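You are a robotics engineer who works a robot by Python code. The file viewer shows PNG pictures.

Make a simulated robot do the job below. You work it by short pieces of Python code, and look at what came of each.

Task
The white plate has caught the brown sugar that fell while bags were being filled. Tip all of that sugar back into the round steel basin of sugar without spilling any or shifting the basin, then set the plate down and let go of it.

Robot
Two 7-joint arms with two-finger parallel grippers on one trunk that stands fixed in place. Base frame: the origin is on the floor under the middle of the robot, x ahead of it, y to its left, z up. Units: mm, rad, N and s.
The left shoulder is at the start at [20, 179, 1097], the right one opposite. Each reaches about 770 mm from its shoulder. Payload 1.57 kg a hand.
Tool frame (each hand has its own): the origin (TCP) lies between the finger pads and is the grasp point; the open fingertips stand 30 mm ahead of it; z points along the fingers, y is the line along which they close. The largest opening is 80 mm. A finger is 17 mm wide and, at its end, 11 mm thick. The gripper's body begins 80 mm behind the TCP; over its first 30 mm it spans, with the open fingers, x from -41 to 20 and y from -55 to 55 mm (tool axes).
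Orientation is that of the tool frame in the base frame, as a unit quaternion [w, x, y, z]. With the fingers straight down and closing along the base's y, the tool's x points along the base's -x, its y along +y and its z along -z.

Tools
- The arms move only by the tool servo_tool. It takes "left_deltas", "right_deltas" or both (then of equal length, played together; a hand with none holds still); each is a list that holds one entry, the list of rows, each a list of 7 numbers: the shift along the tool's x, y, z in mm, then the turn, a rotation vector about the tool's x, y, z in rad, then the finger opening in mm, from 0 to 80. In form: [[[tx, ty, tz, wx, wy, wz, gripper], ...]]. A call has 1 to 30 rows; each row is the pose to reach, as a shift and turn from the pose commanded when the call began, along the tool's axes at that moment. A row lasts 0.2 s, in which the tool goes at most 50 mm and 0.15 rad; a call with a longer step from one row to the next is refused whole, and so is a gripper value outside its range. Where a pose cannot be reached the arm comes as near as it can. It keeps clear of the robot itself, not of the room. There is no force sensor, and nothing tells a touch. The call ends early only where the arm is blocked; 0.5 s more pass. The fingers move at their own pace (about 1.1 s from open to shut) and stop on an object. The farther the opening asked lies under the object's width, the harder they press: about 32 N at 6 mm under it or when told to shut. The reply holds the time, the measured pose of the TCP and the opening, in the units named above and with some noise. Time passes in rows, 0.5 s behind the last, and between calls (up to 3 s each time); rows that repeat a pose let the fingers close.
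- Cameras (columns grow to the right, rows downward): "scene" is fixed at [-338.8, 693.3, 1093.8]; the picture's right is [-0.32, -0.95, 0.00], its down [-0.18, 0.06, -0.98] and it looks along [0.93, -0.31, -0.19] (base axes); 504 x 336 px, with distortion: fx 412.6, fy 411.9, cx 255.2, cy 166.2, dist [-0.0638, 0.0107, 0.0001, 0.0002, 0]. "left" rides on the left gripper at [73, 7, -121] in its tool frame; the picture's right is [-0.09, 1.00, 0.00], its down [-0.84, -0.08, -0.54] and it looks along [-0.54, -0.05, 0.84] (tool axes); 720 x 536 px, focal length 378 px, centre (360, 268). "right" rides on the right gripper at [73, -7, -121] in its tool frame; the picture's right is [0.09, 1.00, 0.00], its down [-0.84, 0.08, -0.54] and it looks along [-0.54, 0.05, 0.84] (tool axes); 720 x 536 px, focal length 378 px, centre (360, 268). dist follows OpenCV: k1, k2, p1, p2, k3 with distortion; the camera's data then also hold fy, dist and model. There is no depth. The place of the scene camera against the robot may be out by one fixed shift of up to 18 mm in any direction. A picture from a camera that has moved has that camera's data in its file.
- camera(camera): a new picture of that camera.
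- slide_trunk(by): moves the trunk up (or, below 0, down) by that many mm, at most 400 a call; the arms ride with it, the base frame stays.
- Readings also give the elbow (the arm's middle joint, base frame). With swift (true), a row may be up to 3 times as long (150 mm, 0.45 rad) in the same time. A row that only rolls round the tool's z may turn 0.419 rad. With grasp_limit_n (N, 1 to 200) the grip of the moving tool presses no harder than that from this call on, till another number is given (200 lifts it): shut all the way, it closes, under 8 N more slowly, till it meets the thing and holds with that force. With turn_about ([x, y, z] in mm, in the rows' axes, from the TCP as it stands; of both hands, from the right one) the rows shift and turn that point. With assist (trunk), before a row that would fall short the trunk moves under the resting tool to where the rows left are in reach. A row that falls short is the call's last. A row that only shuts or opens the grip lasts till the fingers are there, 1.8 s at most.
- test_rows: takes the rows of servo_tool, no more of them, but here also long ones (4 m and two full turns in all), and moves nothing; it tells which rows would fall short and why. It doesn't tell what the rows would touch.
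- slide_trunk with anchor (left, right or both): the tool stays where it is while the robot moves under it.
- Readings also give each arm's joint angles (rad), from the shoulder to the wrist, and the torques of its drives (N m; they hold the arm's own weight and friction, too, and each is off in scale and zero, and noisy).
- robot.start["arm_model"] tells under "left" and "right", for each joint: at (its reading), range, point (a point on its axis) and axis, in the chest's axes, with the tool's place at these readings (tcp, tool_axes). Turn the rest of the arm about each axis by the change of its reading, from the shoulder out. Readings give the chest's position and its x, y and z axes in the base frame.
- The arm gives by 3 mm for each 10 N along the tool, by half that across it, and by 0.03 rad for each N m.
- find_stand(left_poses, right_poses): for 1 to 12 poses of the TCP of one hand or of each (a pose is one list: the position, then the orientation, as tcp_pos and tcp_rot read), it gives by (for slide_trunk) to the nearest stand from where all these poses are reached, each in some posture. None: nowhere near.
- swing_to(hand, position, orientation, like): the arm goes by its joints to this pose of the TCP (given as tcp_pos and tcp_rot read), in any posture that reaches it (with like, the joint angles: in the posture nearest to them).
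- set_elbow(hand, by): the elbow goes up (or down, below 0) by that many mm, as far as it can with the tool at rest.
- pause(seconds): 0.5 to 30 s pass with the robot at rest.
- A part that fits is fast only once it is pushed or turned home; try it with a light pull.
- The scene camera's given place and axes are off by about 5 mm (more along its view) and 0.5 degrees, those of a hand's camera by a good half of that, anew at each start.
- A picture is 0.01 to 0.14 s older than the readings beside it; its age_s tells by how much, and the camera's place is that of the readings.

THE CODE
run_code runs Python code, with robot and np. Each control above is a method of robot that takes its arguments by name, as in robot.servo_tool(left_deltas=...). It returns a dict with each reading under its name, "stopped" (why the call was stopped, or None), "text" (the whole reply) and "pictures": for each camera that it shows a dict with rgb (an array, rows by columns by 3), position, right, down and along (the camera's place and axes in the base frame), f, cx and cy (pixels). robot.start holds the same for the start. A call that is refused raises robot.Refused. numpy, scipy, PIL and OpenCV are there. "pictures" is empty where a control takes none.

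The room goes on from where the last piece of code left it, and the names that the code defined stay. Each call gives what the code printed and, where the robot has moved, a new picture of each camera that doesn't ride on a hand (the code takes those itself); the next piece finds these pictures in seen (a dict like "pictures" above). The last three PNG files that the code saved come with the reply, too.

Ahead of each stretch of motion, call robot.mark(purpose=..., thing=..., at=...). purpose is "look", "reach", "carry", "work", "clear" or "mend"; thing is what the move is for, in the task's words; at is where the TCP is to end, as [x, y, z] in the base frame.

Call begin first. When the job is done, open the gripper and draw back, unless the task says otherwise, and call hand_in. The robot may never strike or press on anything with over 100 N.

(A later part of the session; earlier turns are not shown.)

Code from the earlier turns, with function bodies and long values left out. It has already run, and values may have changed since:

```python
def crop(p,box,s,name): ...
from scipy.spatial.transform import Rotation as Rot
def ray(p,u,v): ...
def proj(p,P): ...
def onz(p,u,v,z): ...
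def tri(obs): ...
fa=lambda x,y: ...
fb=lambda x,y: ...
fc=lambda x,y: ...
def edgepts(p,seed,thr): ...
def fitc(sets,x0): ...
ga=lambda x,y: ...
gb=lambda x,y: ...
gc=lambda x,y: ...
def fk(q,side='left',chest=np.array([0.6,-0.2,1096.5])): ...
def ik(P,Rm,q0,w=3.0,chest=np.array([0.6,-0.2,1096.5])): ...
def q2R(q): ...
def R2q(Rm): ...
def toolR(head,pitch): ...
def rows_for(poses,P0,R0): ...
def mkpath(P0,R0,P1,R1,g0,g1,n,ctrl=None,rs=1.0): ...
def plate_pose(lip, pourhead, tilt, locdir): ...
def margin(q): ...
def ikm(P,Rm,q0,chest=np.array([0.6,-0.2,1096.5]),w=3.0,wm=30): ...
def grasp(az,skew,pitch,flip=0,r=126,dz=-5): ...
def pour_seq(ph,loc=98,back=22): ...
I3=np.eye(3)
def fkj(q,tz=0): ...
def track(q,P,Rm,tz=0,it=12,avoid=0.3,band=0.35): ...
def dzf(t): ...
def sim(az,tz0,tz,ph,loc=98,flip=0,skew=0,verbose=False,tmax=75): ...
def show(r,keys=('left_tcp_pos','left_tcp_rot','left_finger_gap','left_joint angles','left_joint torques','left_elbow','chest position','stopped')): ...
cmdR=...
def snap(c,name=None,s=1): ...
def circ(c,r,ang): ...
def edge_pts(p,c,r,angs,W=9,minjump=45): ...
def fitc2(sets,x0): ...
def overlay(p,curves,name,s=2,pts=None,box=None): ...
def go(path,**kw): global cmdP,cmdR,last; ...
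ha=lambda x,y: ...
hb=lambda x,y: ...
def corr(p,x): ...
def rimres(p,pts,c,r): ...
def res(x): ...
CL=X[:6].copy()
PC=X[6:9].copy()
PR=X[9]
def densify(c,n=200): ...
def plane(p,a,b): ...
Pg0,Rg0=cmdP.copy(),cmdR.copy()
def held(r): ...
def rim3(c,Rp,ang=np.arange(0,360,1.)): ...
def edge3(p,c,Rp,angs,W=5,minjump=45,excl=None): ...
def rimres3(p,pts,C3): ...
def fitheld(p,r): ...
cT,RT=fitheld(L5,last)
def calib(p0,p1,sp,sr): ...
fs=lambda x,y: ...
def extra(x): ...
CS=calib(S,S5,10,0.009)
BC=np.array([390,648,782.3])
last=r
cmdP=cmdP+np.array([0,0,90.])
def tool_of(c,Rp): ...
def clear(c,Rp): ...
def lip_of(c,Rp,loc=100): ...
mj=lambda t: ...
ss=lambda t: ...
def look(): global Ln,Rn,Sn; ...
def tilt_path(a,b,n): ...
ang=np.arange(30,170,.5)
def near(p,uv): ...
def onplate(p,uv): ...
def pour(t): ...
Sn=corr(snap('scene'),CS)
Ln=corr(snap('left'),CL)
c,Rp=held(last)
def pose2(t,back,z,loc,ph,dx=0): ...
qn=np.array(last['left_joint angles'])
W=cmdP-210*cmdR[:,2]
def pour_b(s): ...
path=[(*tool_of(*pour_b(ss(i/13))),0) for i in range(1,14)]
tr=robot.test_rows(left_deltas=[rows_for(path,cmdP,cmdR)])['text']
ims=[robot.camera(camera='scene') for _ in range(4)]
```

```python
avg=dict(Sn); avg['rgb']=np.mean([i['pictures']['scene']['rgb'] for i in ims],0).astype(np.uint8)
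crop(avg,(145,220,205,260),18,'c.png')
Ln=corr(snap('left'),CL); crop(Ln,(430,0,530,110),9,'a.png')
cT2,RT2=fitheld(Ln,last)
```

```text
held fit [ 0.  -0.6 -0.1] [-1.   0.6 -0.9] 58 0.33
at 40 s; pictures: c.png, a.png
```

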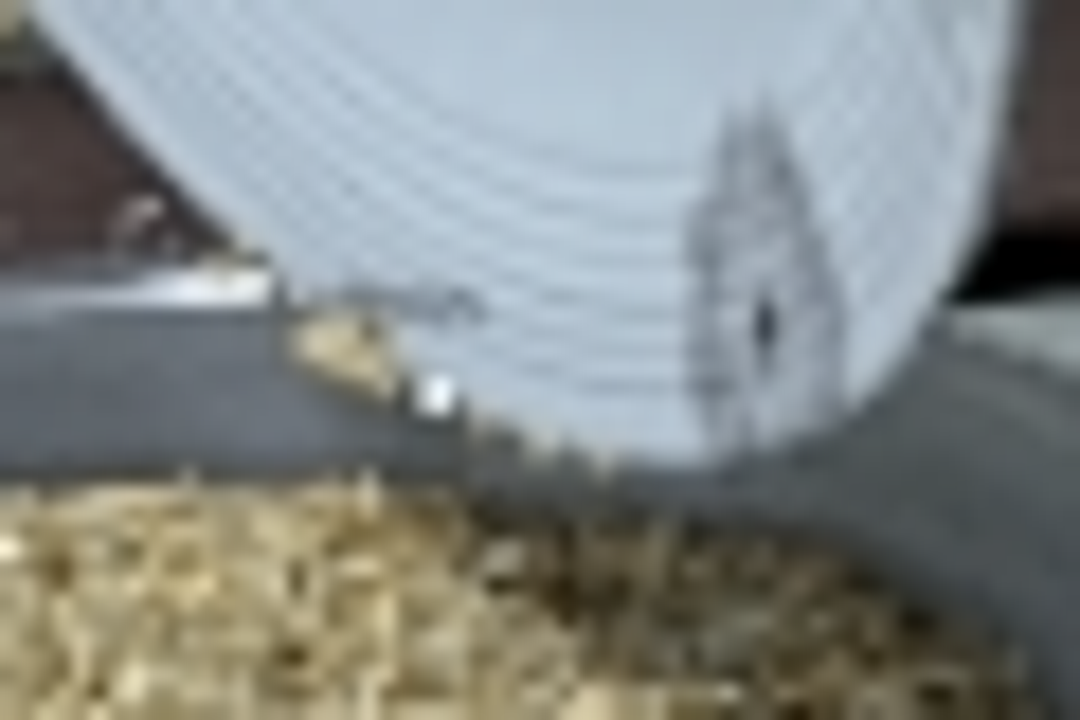

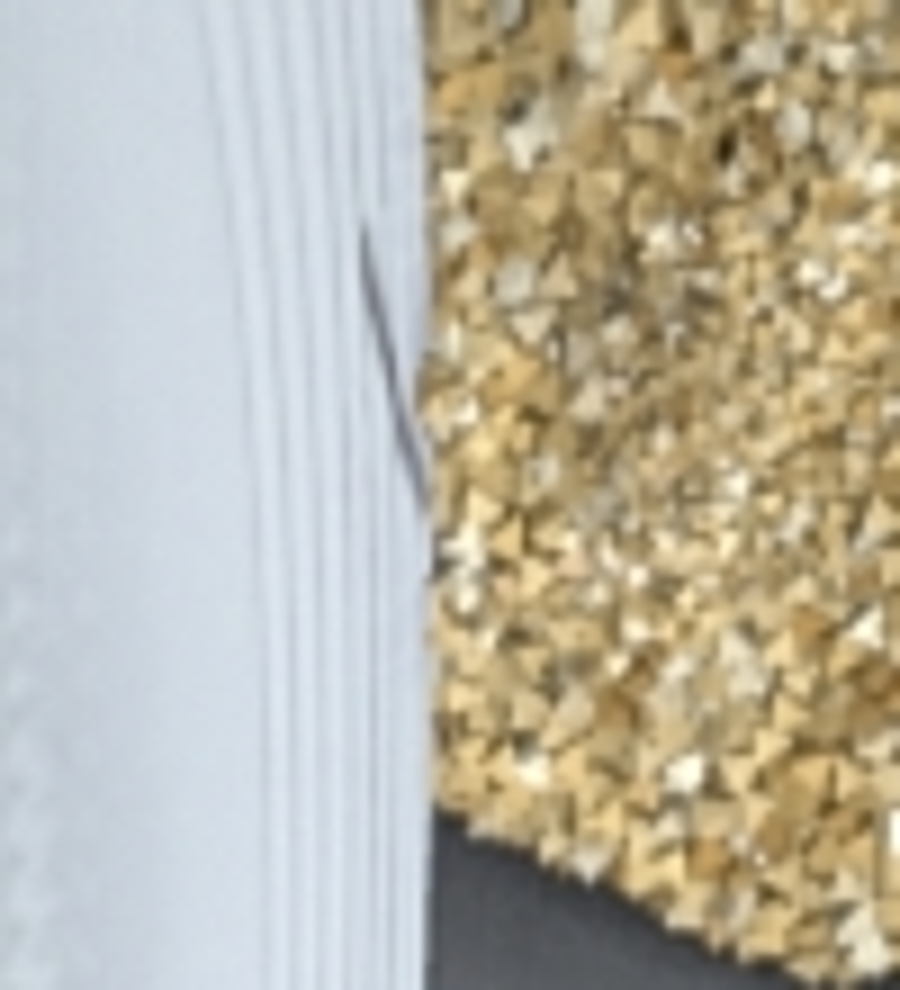

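```python
c,Rp=cmdP+cmdR@cT,cmdR@RT
n=Rp[:,2].copy(); n[2]=0; n/=np.linalg.norm(n); print(n,(lip_of(c,Rp,98)-BC).round())
A=cmdP-14*n+[0,0,34]; B=cmdP+12*n
path=[(A,cmdR,0),(B,cmdR,0)]*3+[(B,cmdR,0)]
print(clear(c+A-cmdP,Rp),clear(c+B-cmdP,Rp))
tr=robot.test_rows(left_deltas=[rows_for(path,cmdP,cmdR)])['text']; print(tr)
assert 'every row' in tr
robot.mark(purpose='work',thing='brown sugar on the white plate',at=B.round().tolist())
r=go(path); look(); crop(Sn,(135,215,205,265),16,'b.png')
```

```text
[-0.42261826  0.90630779  0.        ] [  1. -34.  25.]
(74, 61) (49, 24)
every row is in reach
t 42.1 pos [ 306.6  641.  1041.5] err [-1.  -1.1 -1.1] [ 0.002  0.002 -0.002] gap 4.9 
 q [0.208, 1.189, 0.565, 0.565, 1.518, -1.567, -0.719] tau [6.5, 15.69, 4.67, 5.14, 1.92, 0.16, -0.17] elbow [63.7, 454.8, 1197.0] chest [1.2, 0.5, 1285.0]
at 42 s; pictures: scene, a.png, c.png, b.png
```

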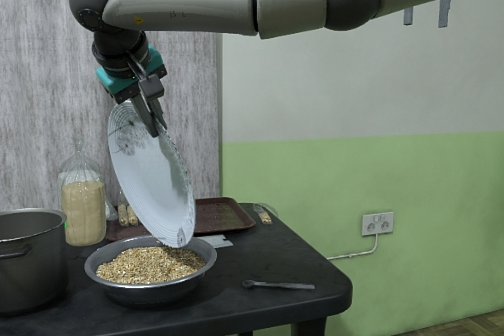

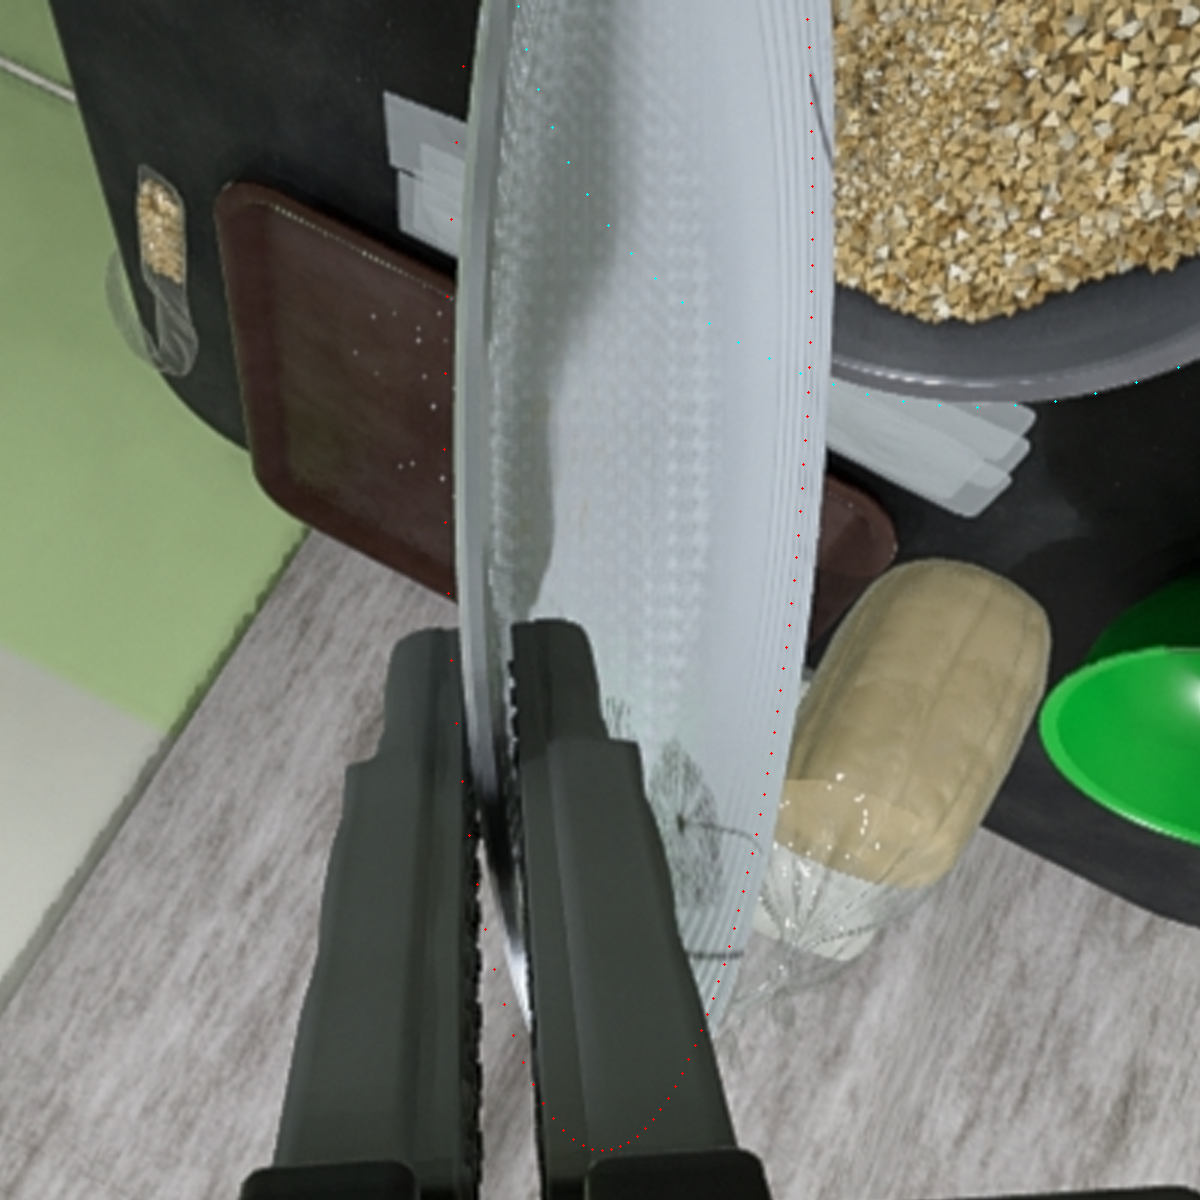

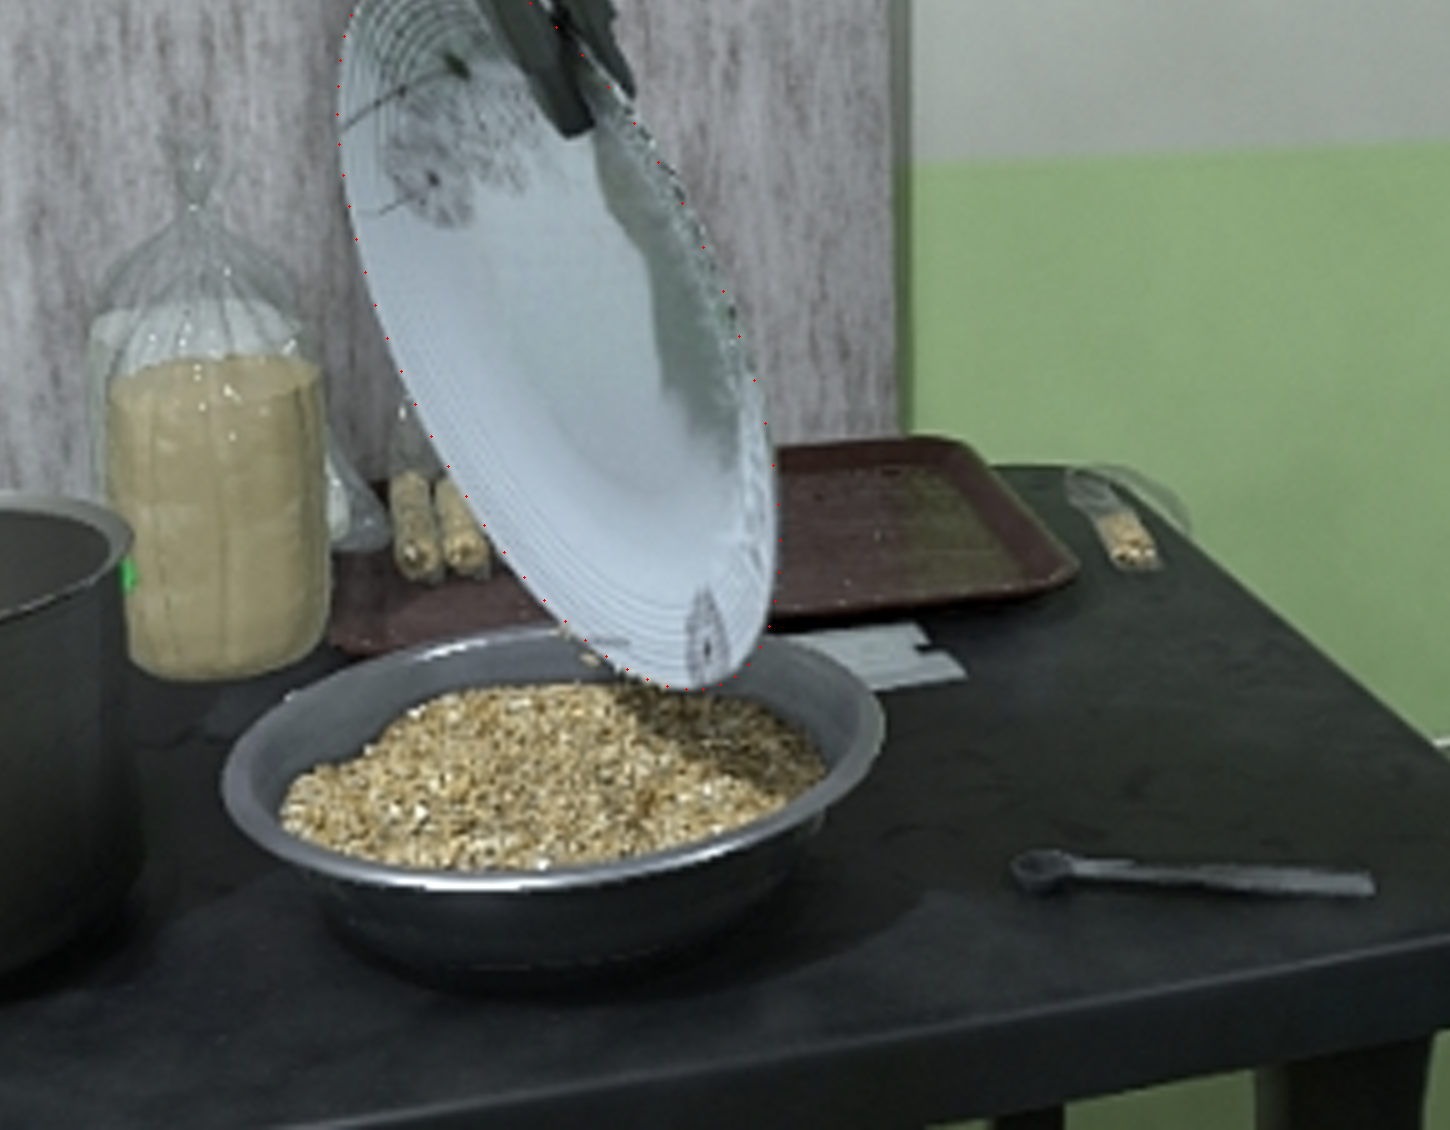

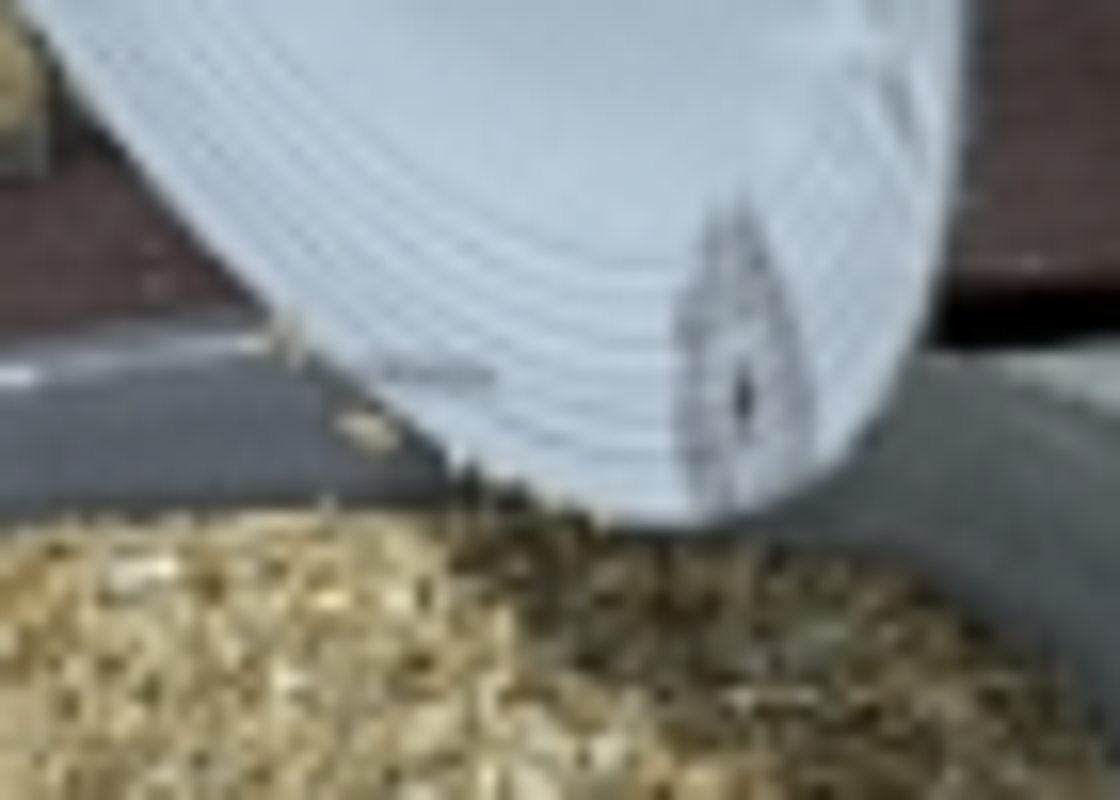

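```python
def avgscene(n=4):
    ps=[robot.camera(camera='scene')['pictures']['scene'] for _ in range(n)]
    a=corr(ps[0],CS); a['rgb']=np.mean([p['rgb'] for p in ps],0).astype(np.uint8); return a
Sa=avgscene(); crop(Sa,(135,215,205,265),16,'b.png')
Ln=corr(snap('left'),CL); crop(Ln,(430,0,530,110),9,'a.png')
```

```text
at 42 s; pictures: b.png, a.png
```

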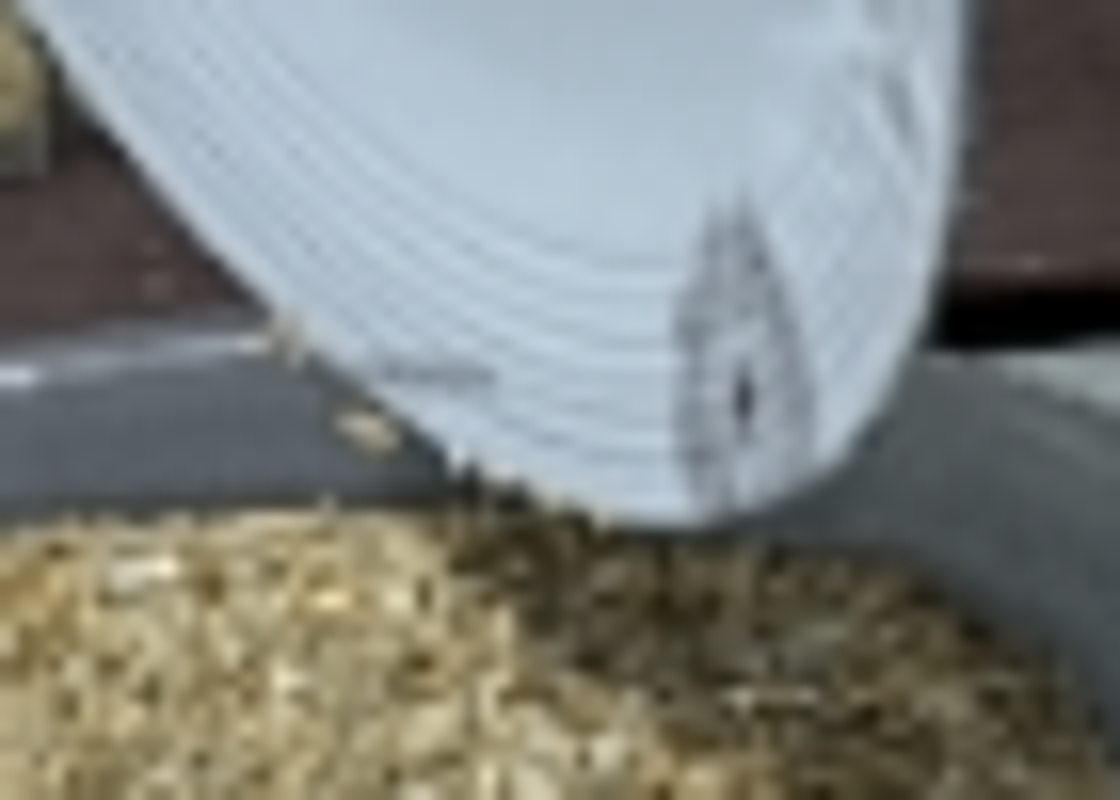

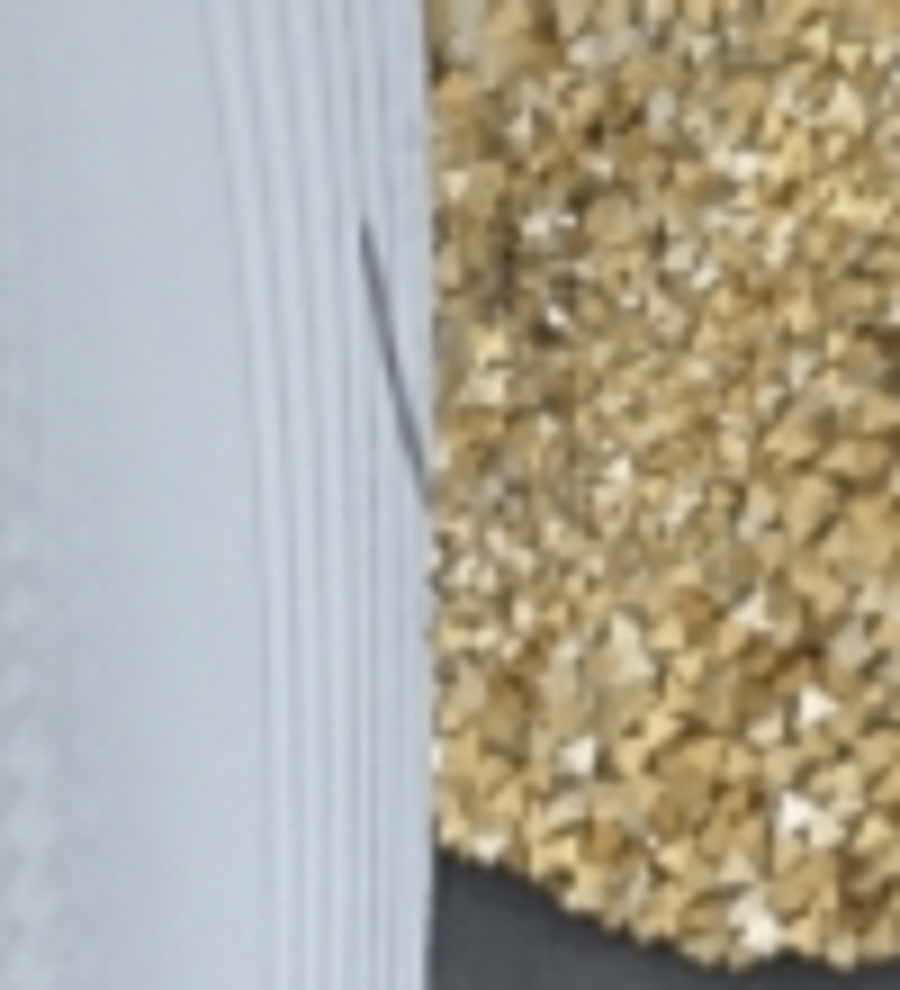

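```python
A=cmdP-28*n+[0,0,50]; B=cmdP+4*n
path=[(A,cmdR,0),(B,cmdR,0)]*3+[(B,cmdR,0)]
try:
    tr=robot.test_rows(left_deltas=[rows_for(path,cmdP,cmdR)])['text']; print(tr)
except Exception as ex: print(ex); tr=''
assert 'every row' in tr
robot.mark(purpose='work',thing='brown sugar on the white plate',at=B.round().tolist())
r=go(path,swift=True); look(); crop(avgscene(),(135,215,205,265),16,'b.png')
```

```text
every row is in reach
t 45.9 pos [ 304.4  643.3 1041. ] err [-1.5 -2.5 -1.6] [ 0.002  0.002 -0.002] gap 4.9 
 q [0.169, 1.194, 0.56, 0.576, 1.557, -1.557, -0.717] tau [6.39, 15.6, 4.8, 5.16, 1.89, 0.18, -0.17] elbow [56.6, 452.5, 1196.4] chest [1.2, 0.5, 1285.0]
at 46 s; pictures: scene, a.png, c.png, b.png
```

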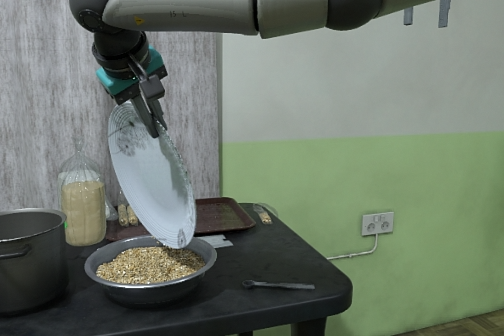

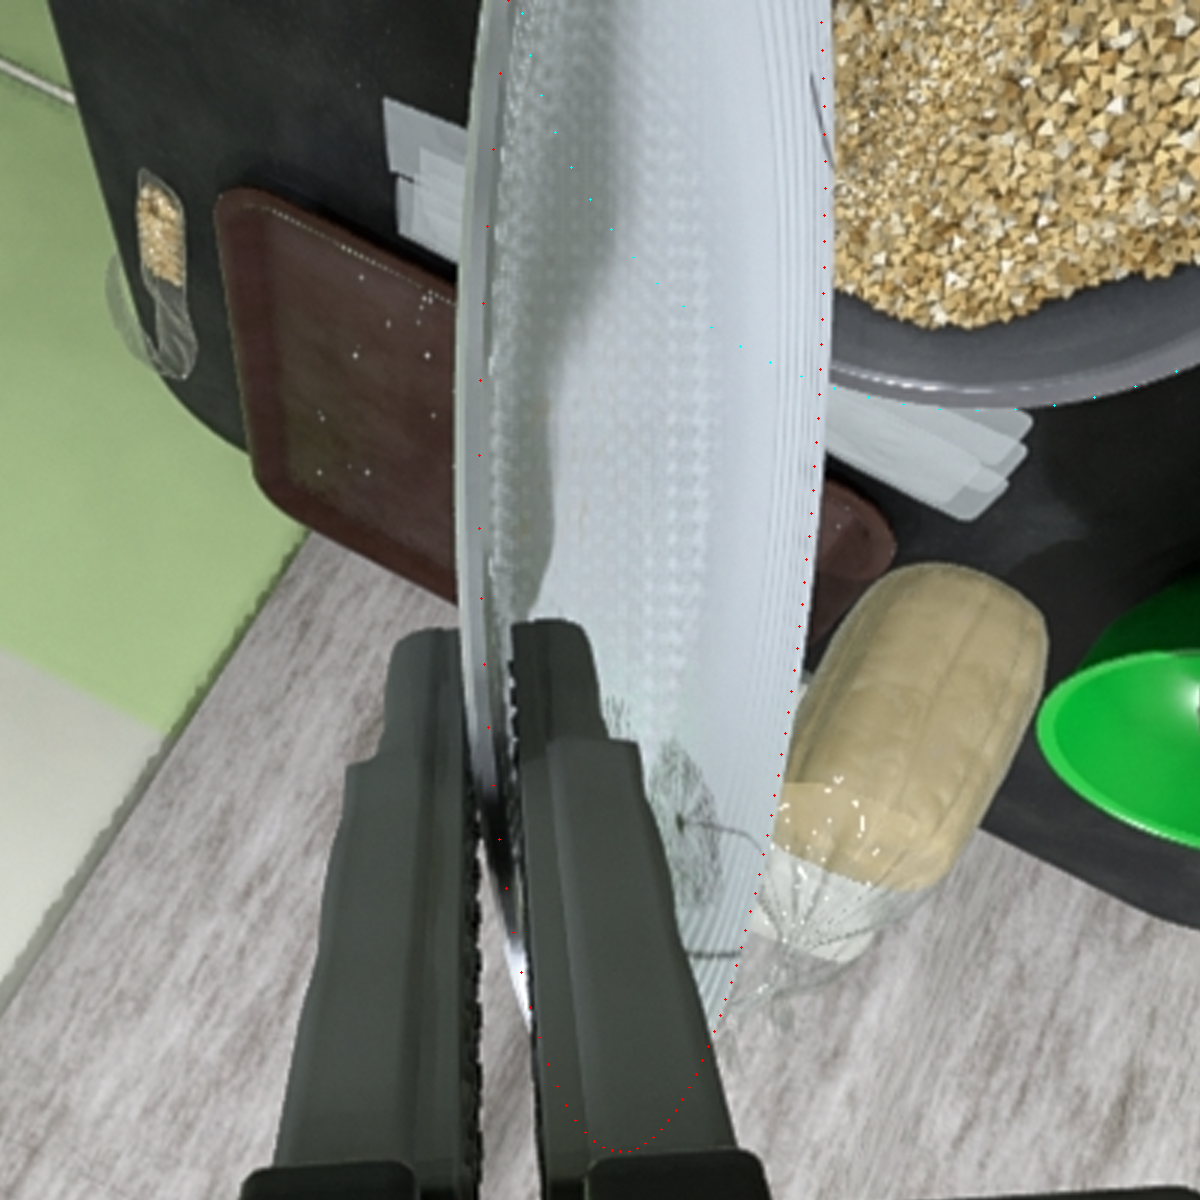

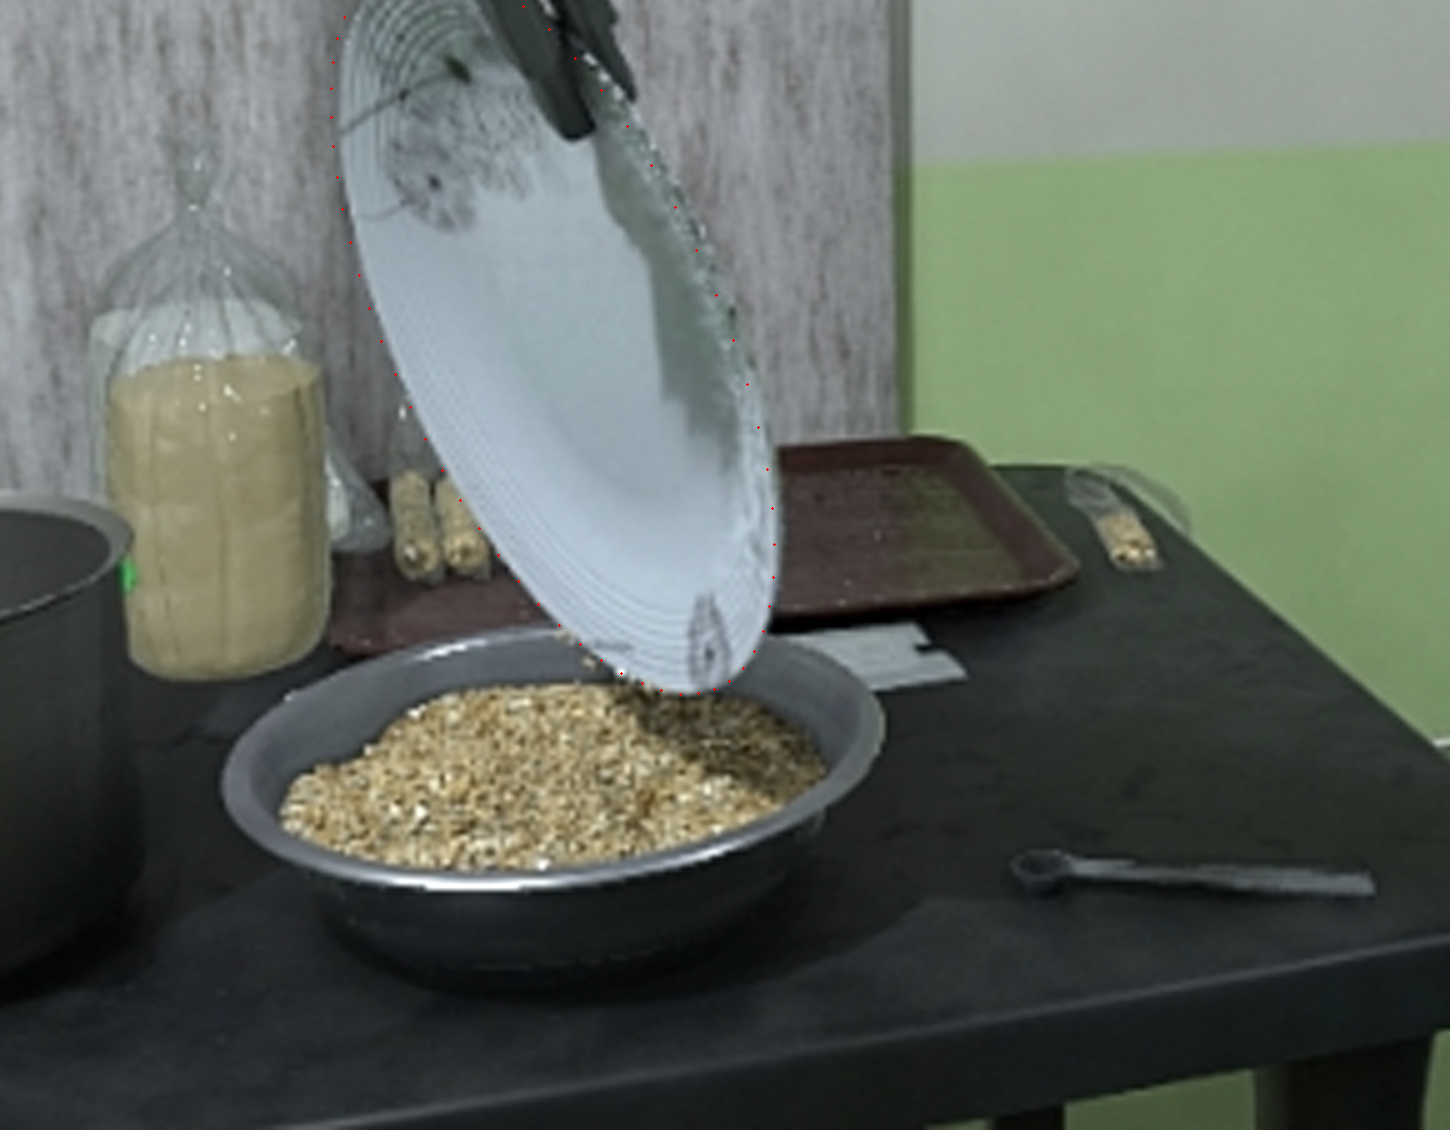

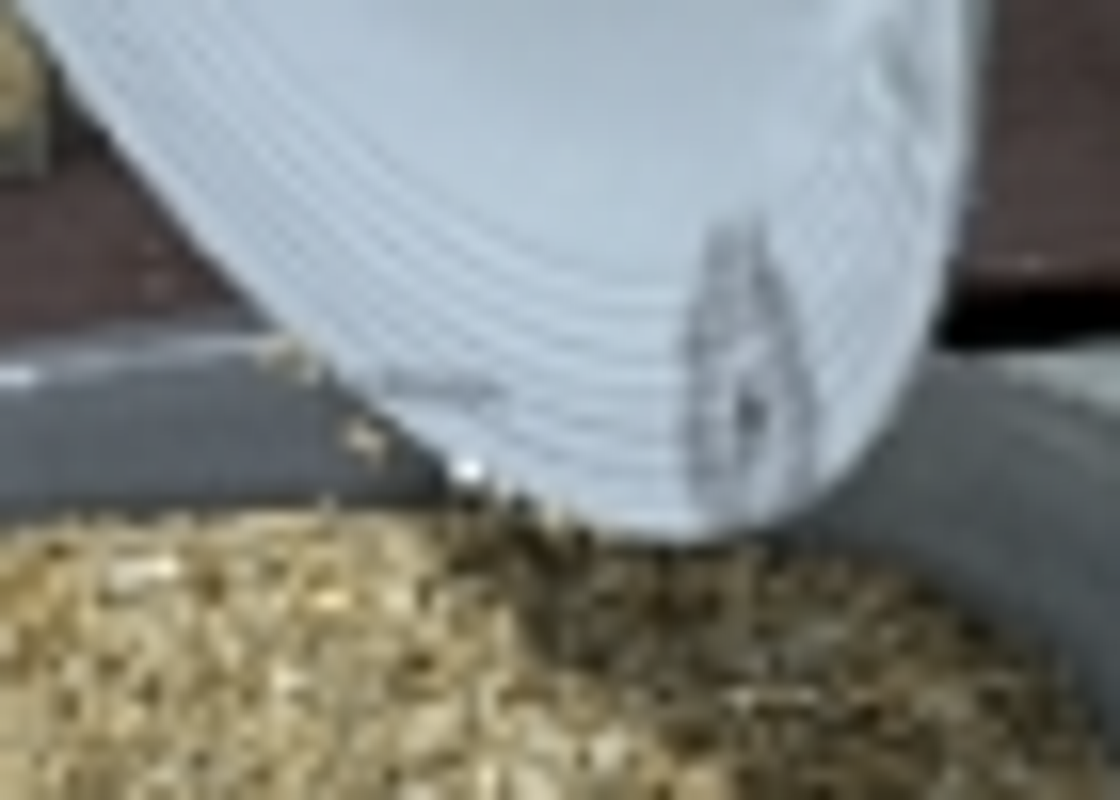

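```python
cA,RpA=cmdP+cmdR@cT,cmdR@RT
lipA=lip_of(cA,RpA,98)
cE=PC+[0,0,90+18.]; lipE=lip_of(cE,I3,98)
lipM=np.array([394,622,836.])
path=[];N=30;info=[]
for i in range(1,N+1):
    t=i/N; u=ss(t/0.72); w=ss((t-0.55)/0.45)
    tilt=103*(1-u); ph=np.interp(tilt,[0,60,103],[94,95,115])*(1-w)+98*w
    lip=lipA+(lipM-lipA)*np.array([u,u,ss(t/0.6)]); lip=lip+(lipE-lipM)*w
    c,Rp=plate_pose(lip,ph,tilt,98); path.append((*tool_of(c,Rp),0)); info.append(clear(c,Rp))
print(info)
prev=(cmdP,cmdR);st=[]
for P,Rm,_ in path: st.append((round(np.linalg.norm(P-prev[0])),round(Rot.from_matrix(prev[1].T@Rm).magnitude(),3)));prev=(P,Rm)
print(st, path[-1][0])
tr=robot.test_rows(left_deltas=[rows_for(path,cmdP,cmdR)])['text']; print(tr)
assert 'every row' in tr and max(s[1] for s in st)<0.149
robot.mark(purpose='carry',thing='white plate',at=Pg0.round().tolist())
r=go(path)
Ln=corr(snap('left'),CL); Rn=snap('right'); Sn=avgscene()
cT,RT=fitheld(Ln,last); c,Rp=held(last); print(c.round(1),Rp[:,2].round(3))
overlay(Ln,[(rim3(c,Rp)[::3],(255,0,0))],'a.png',3,box=(200,0,600,400)); crop(Rn,(440,0,720,280),4,'b.png'); crop(Sn,(40,140,400,336),4,'c.png')
```

```text
[(50, 24), (50, 25), (52, 26), (53, 27), (55, 28), (56, 30), (58, 32), (59, 34), (61, 36), (62, 38), (62, 41), (62, 43), (61, 44), (59, 46), (55, 47), (49, 46), (44, 46), (39, 46), (36, 47), (34, 50), (35, 54), (39, 61), (45, 73), (52, 999), (61, 999), (70, 999), (79, 999), (86, 999), (91, 999), (93, 999)]
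[(3, 0.012), (7, 0.035), (11, 0.056), (15, 0.075), (18, 0.091), (20, 0.104), (22, 0.116), (24, 0.125), (25, 0.131), (27, 0.128), (29, 0.125), (29, 0.124), (28, 0.122), (27, 0.117), (25, 0.11), (23, 0.101), (21, 0.09), (19, 0.077), (18, 0.061), (17, 0.044), (17, 0.025), (18, 0.008), (19, 0.008), (20, 0.008), (19, 0.007), (17, 0.007), (15, 0.006), (12, 0.005), (8, 0.003), (3, 0.001)] [451.15018743 234.88962395 848.8648326 ]
every row is in reach
t 52.5 pos [452.3 235.6 847.3] err [ 1.1  0.7 -1.6] [ 0.003 -0.004  0.   ] gap 5.0 
 q [0.417, 0.052, -0.684, 0.974, -0.85, -1.595, 0.29] tau [13.04, -1.11, 1.43, 4.99, -2.46, -0.69, -0.08] elbow [156.7, 179.2, 1029.1] chest [1.7, 1.0, 1286.1]
held fit [0.  1.5 0.2] [-0.1  0.5 -0.2] 72 0.16
[500.2 350.2 853.5] [-0.001  0.002  1.   ]
at 53 s; pictures: scene, a.png, b.png, c.png
```

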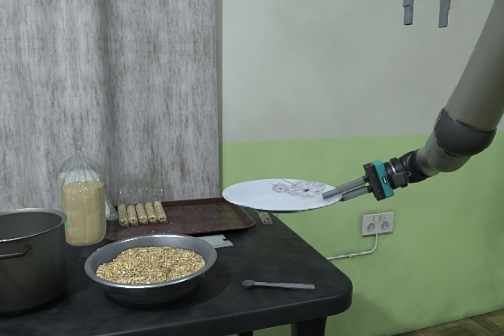

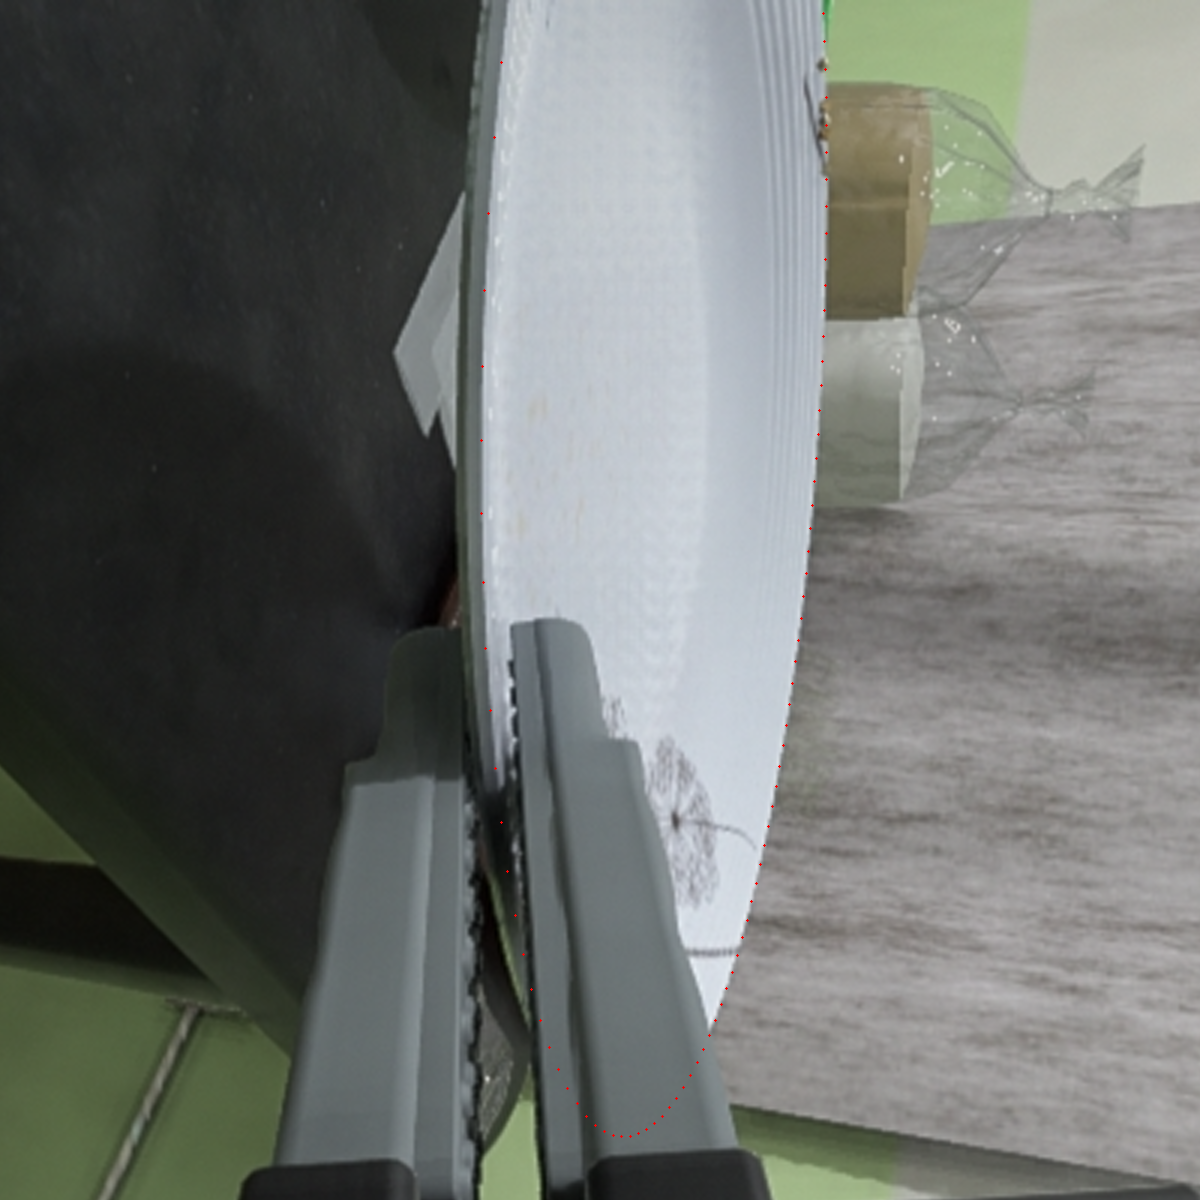

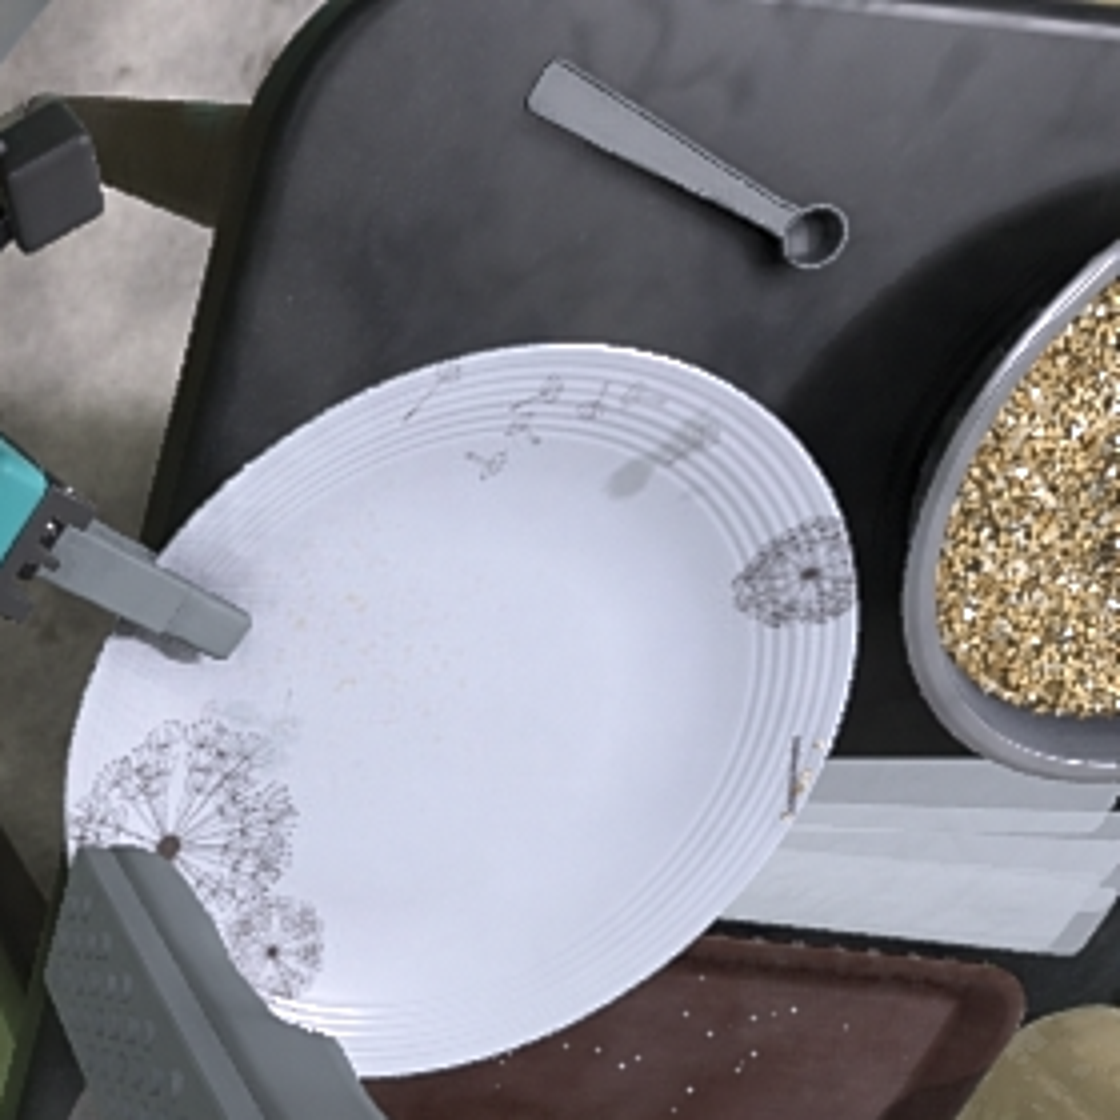

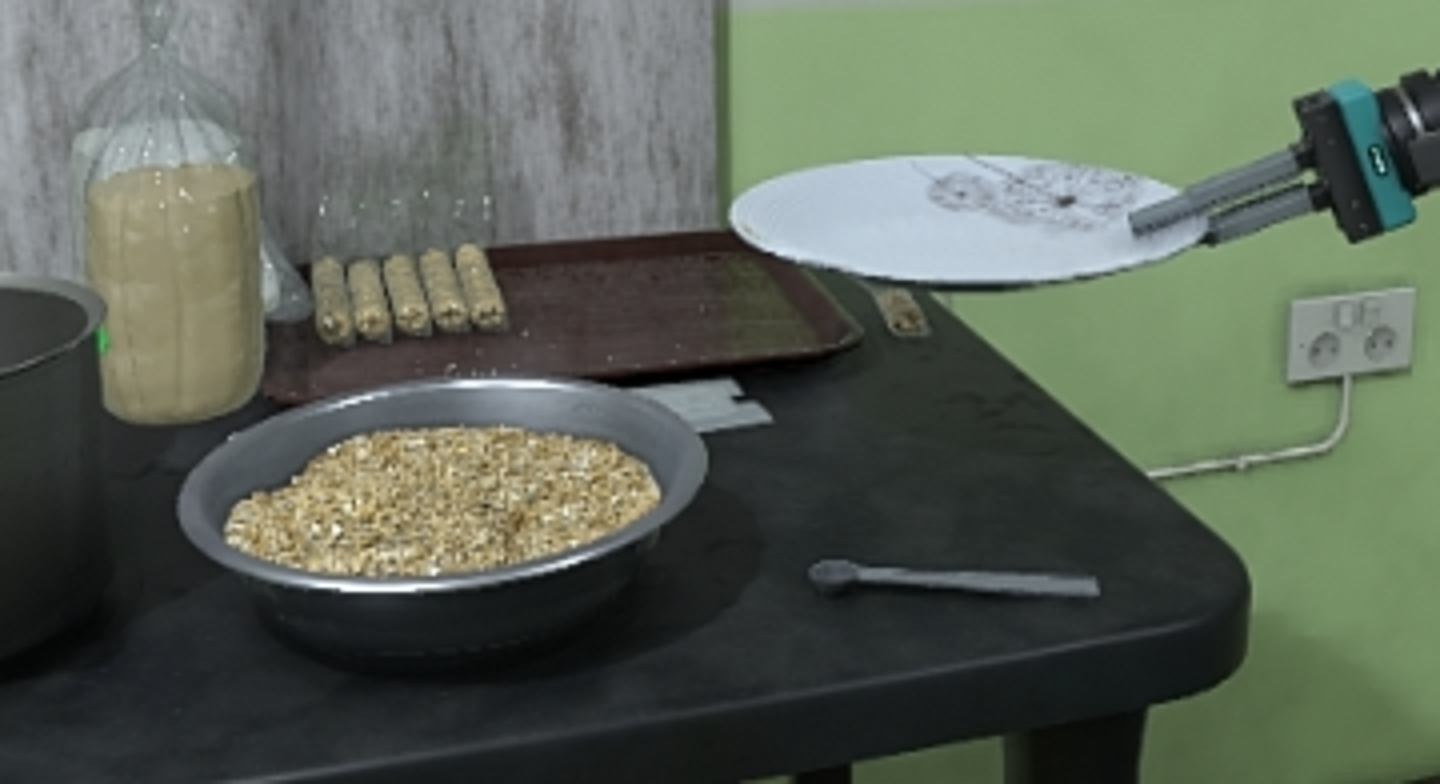

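```python
robot.mark(purpose='carry',thing='white plate',at=[451,235,740])
z0=last['left_tcp_pos'][2]
r=robot.slide_trunk(by=-90); last=r; show(r)
cmdP=cmdP+np.array([0,0,-90.])
c,Rp=held(r); print(c.round(1),Rp[:,2].round(3))
Pd=cmdP.copy(); Pd[2]=cmdP[2]-(c[2]-PC[2])-1.2; print(Pd)
assert abs(Pd[2]-740)<3.5
r=go(mkpath(cmdP,cmdR,Pd,cmdR,0,0,6))
Ln=corr(snap('left'),CL); Sn=avgscene(2)
overlay(Ln,[(circ(PC,PR,np.arange(0,360,3.)),(255,0,0))],'a.png',3,box=(200,0,600,400)); overlay(Sn,[(circ(PC,PR,np.arange(0,360,6.)),(255,0,0))],'c.png',6,box=(210,180,410,290))
```

```text
left_tcp_pos [451.9, 235.0, 757.7]
left_tcp_rot [0.101, 0.173, 0.811, 0.55]
left_finger_gap 5.0
left_joint angles [0.429, 0.065, -0.721, 0.972, -0.817, -1.609, 0.302]
left_joint torques [13.8, -1.31, 1.39, 4.72, -2.39, -0.61, -0.09]
left_elbow [162.1, 179.5, 942.6]
chest position [0.5, -1.0, 1195.5]
stopped None
[499.5 349.7 764.1] [-0.001 -0.     1.   ]
[451.15018743 234.88962395 739.4843357 ]
t 55.9 pos [452.3 235.5 740.8] err [1.1 0.6 1.3] [-0.009 -0.003 -0.002] gap 5.0 
 q [0.459, 0.024, -0.728, 0.815, -0.833, -1.55, 0.391] tau [10.54, -2.69, 0.89, 3.74, -0.77, -0.29, -0.08] elbow [166.8, 168.5, 946.2] chest [0.2, -1.1, 1195.6]
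at 56 s; pictures: scene, a.png, c.png
```

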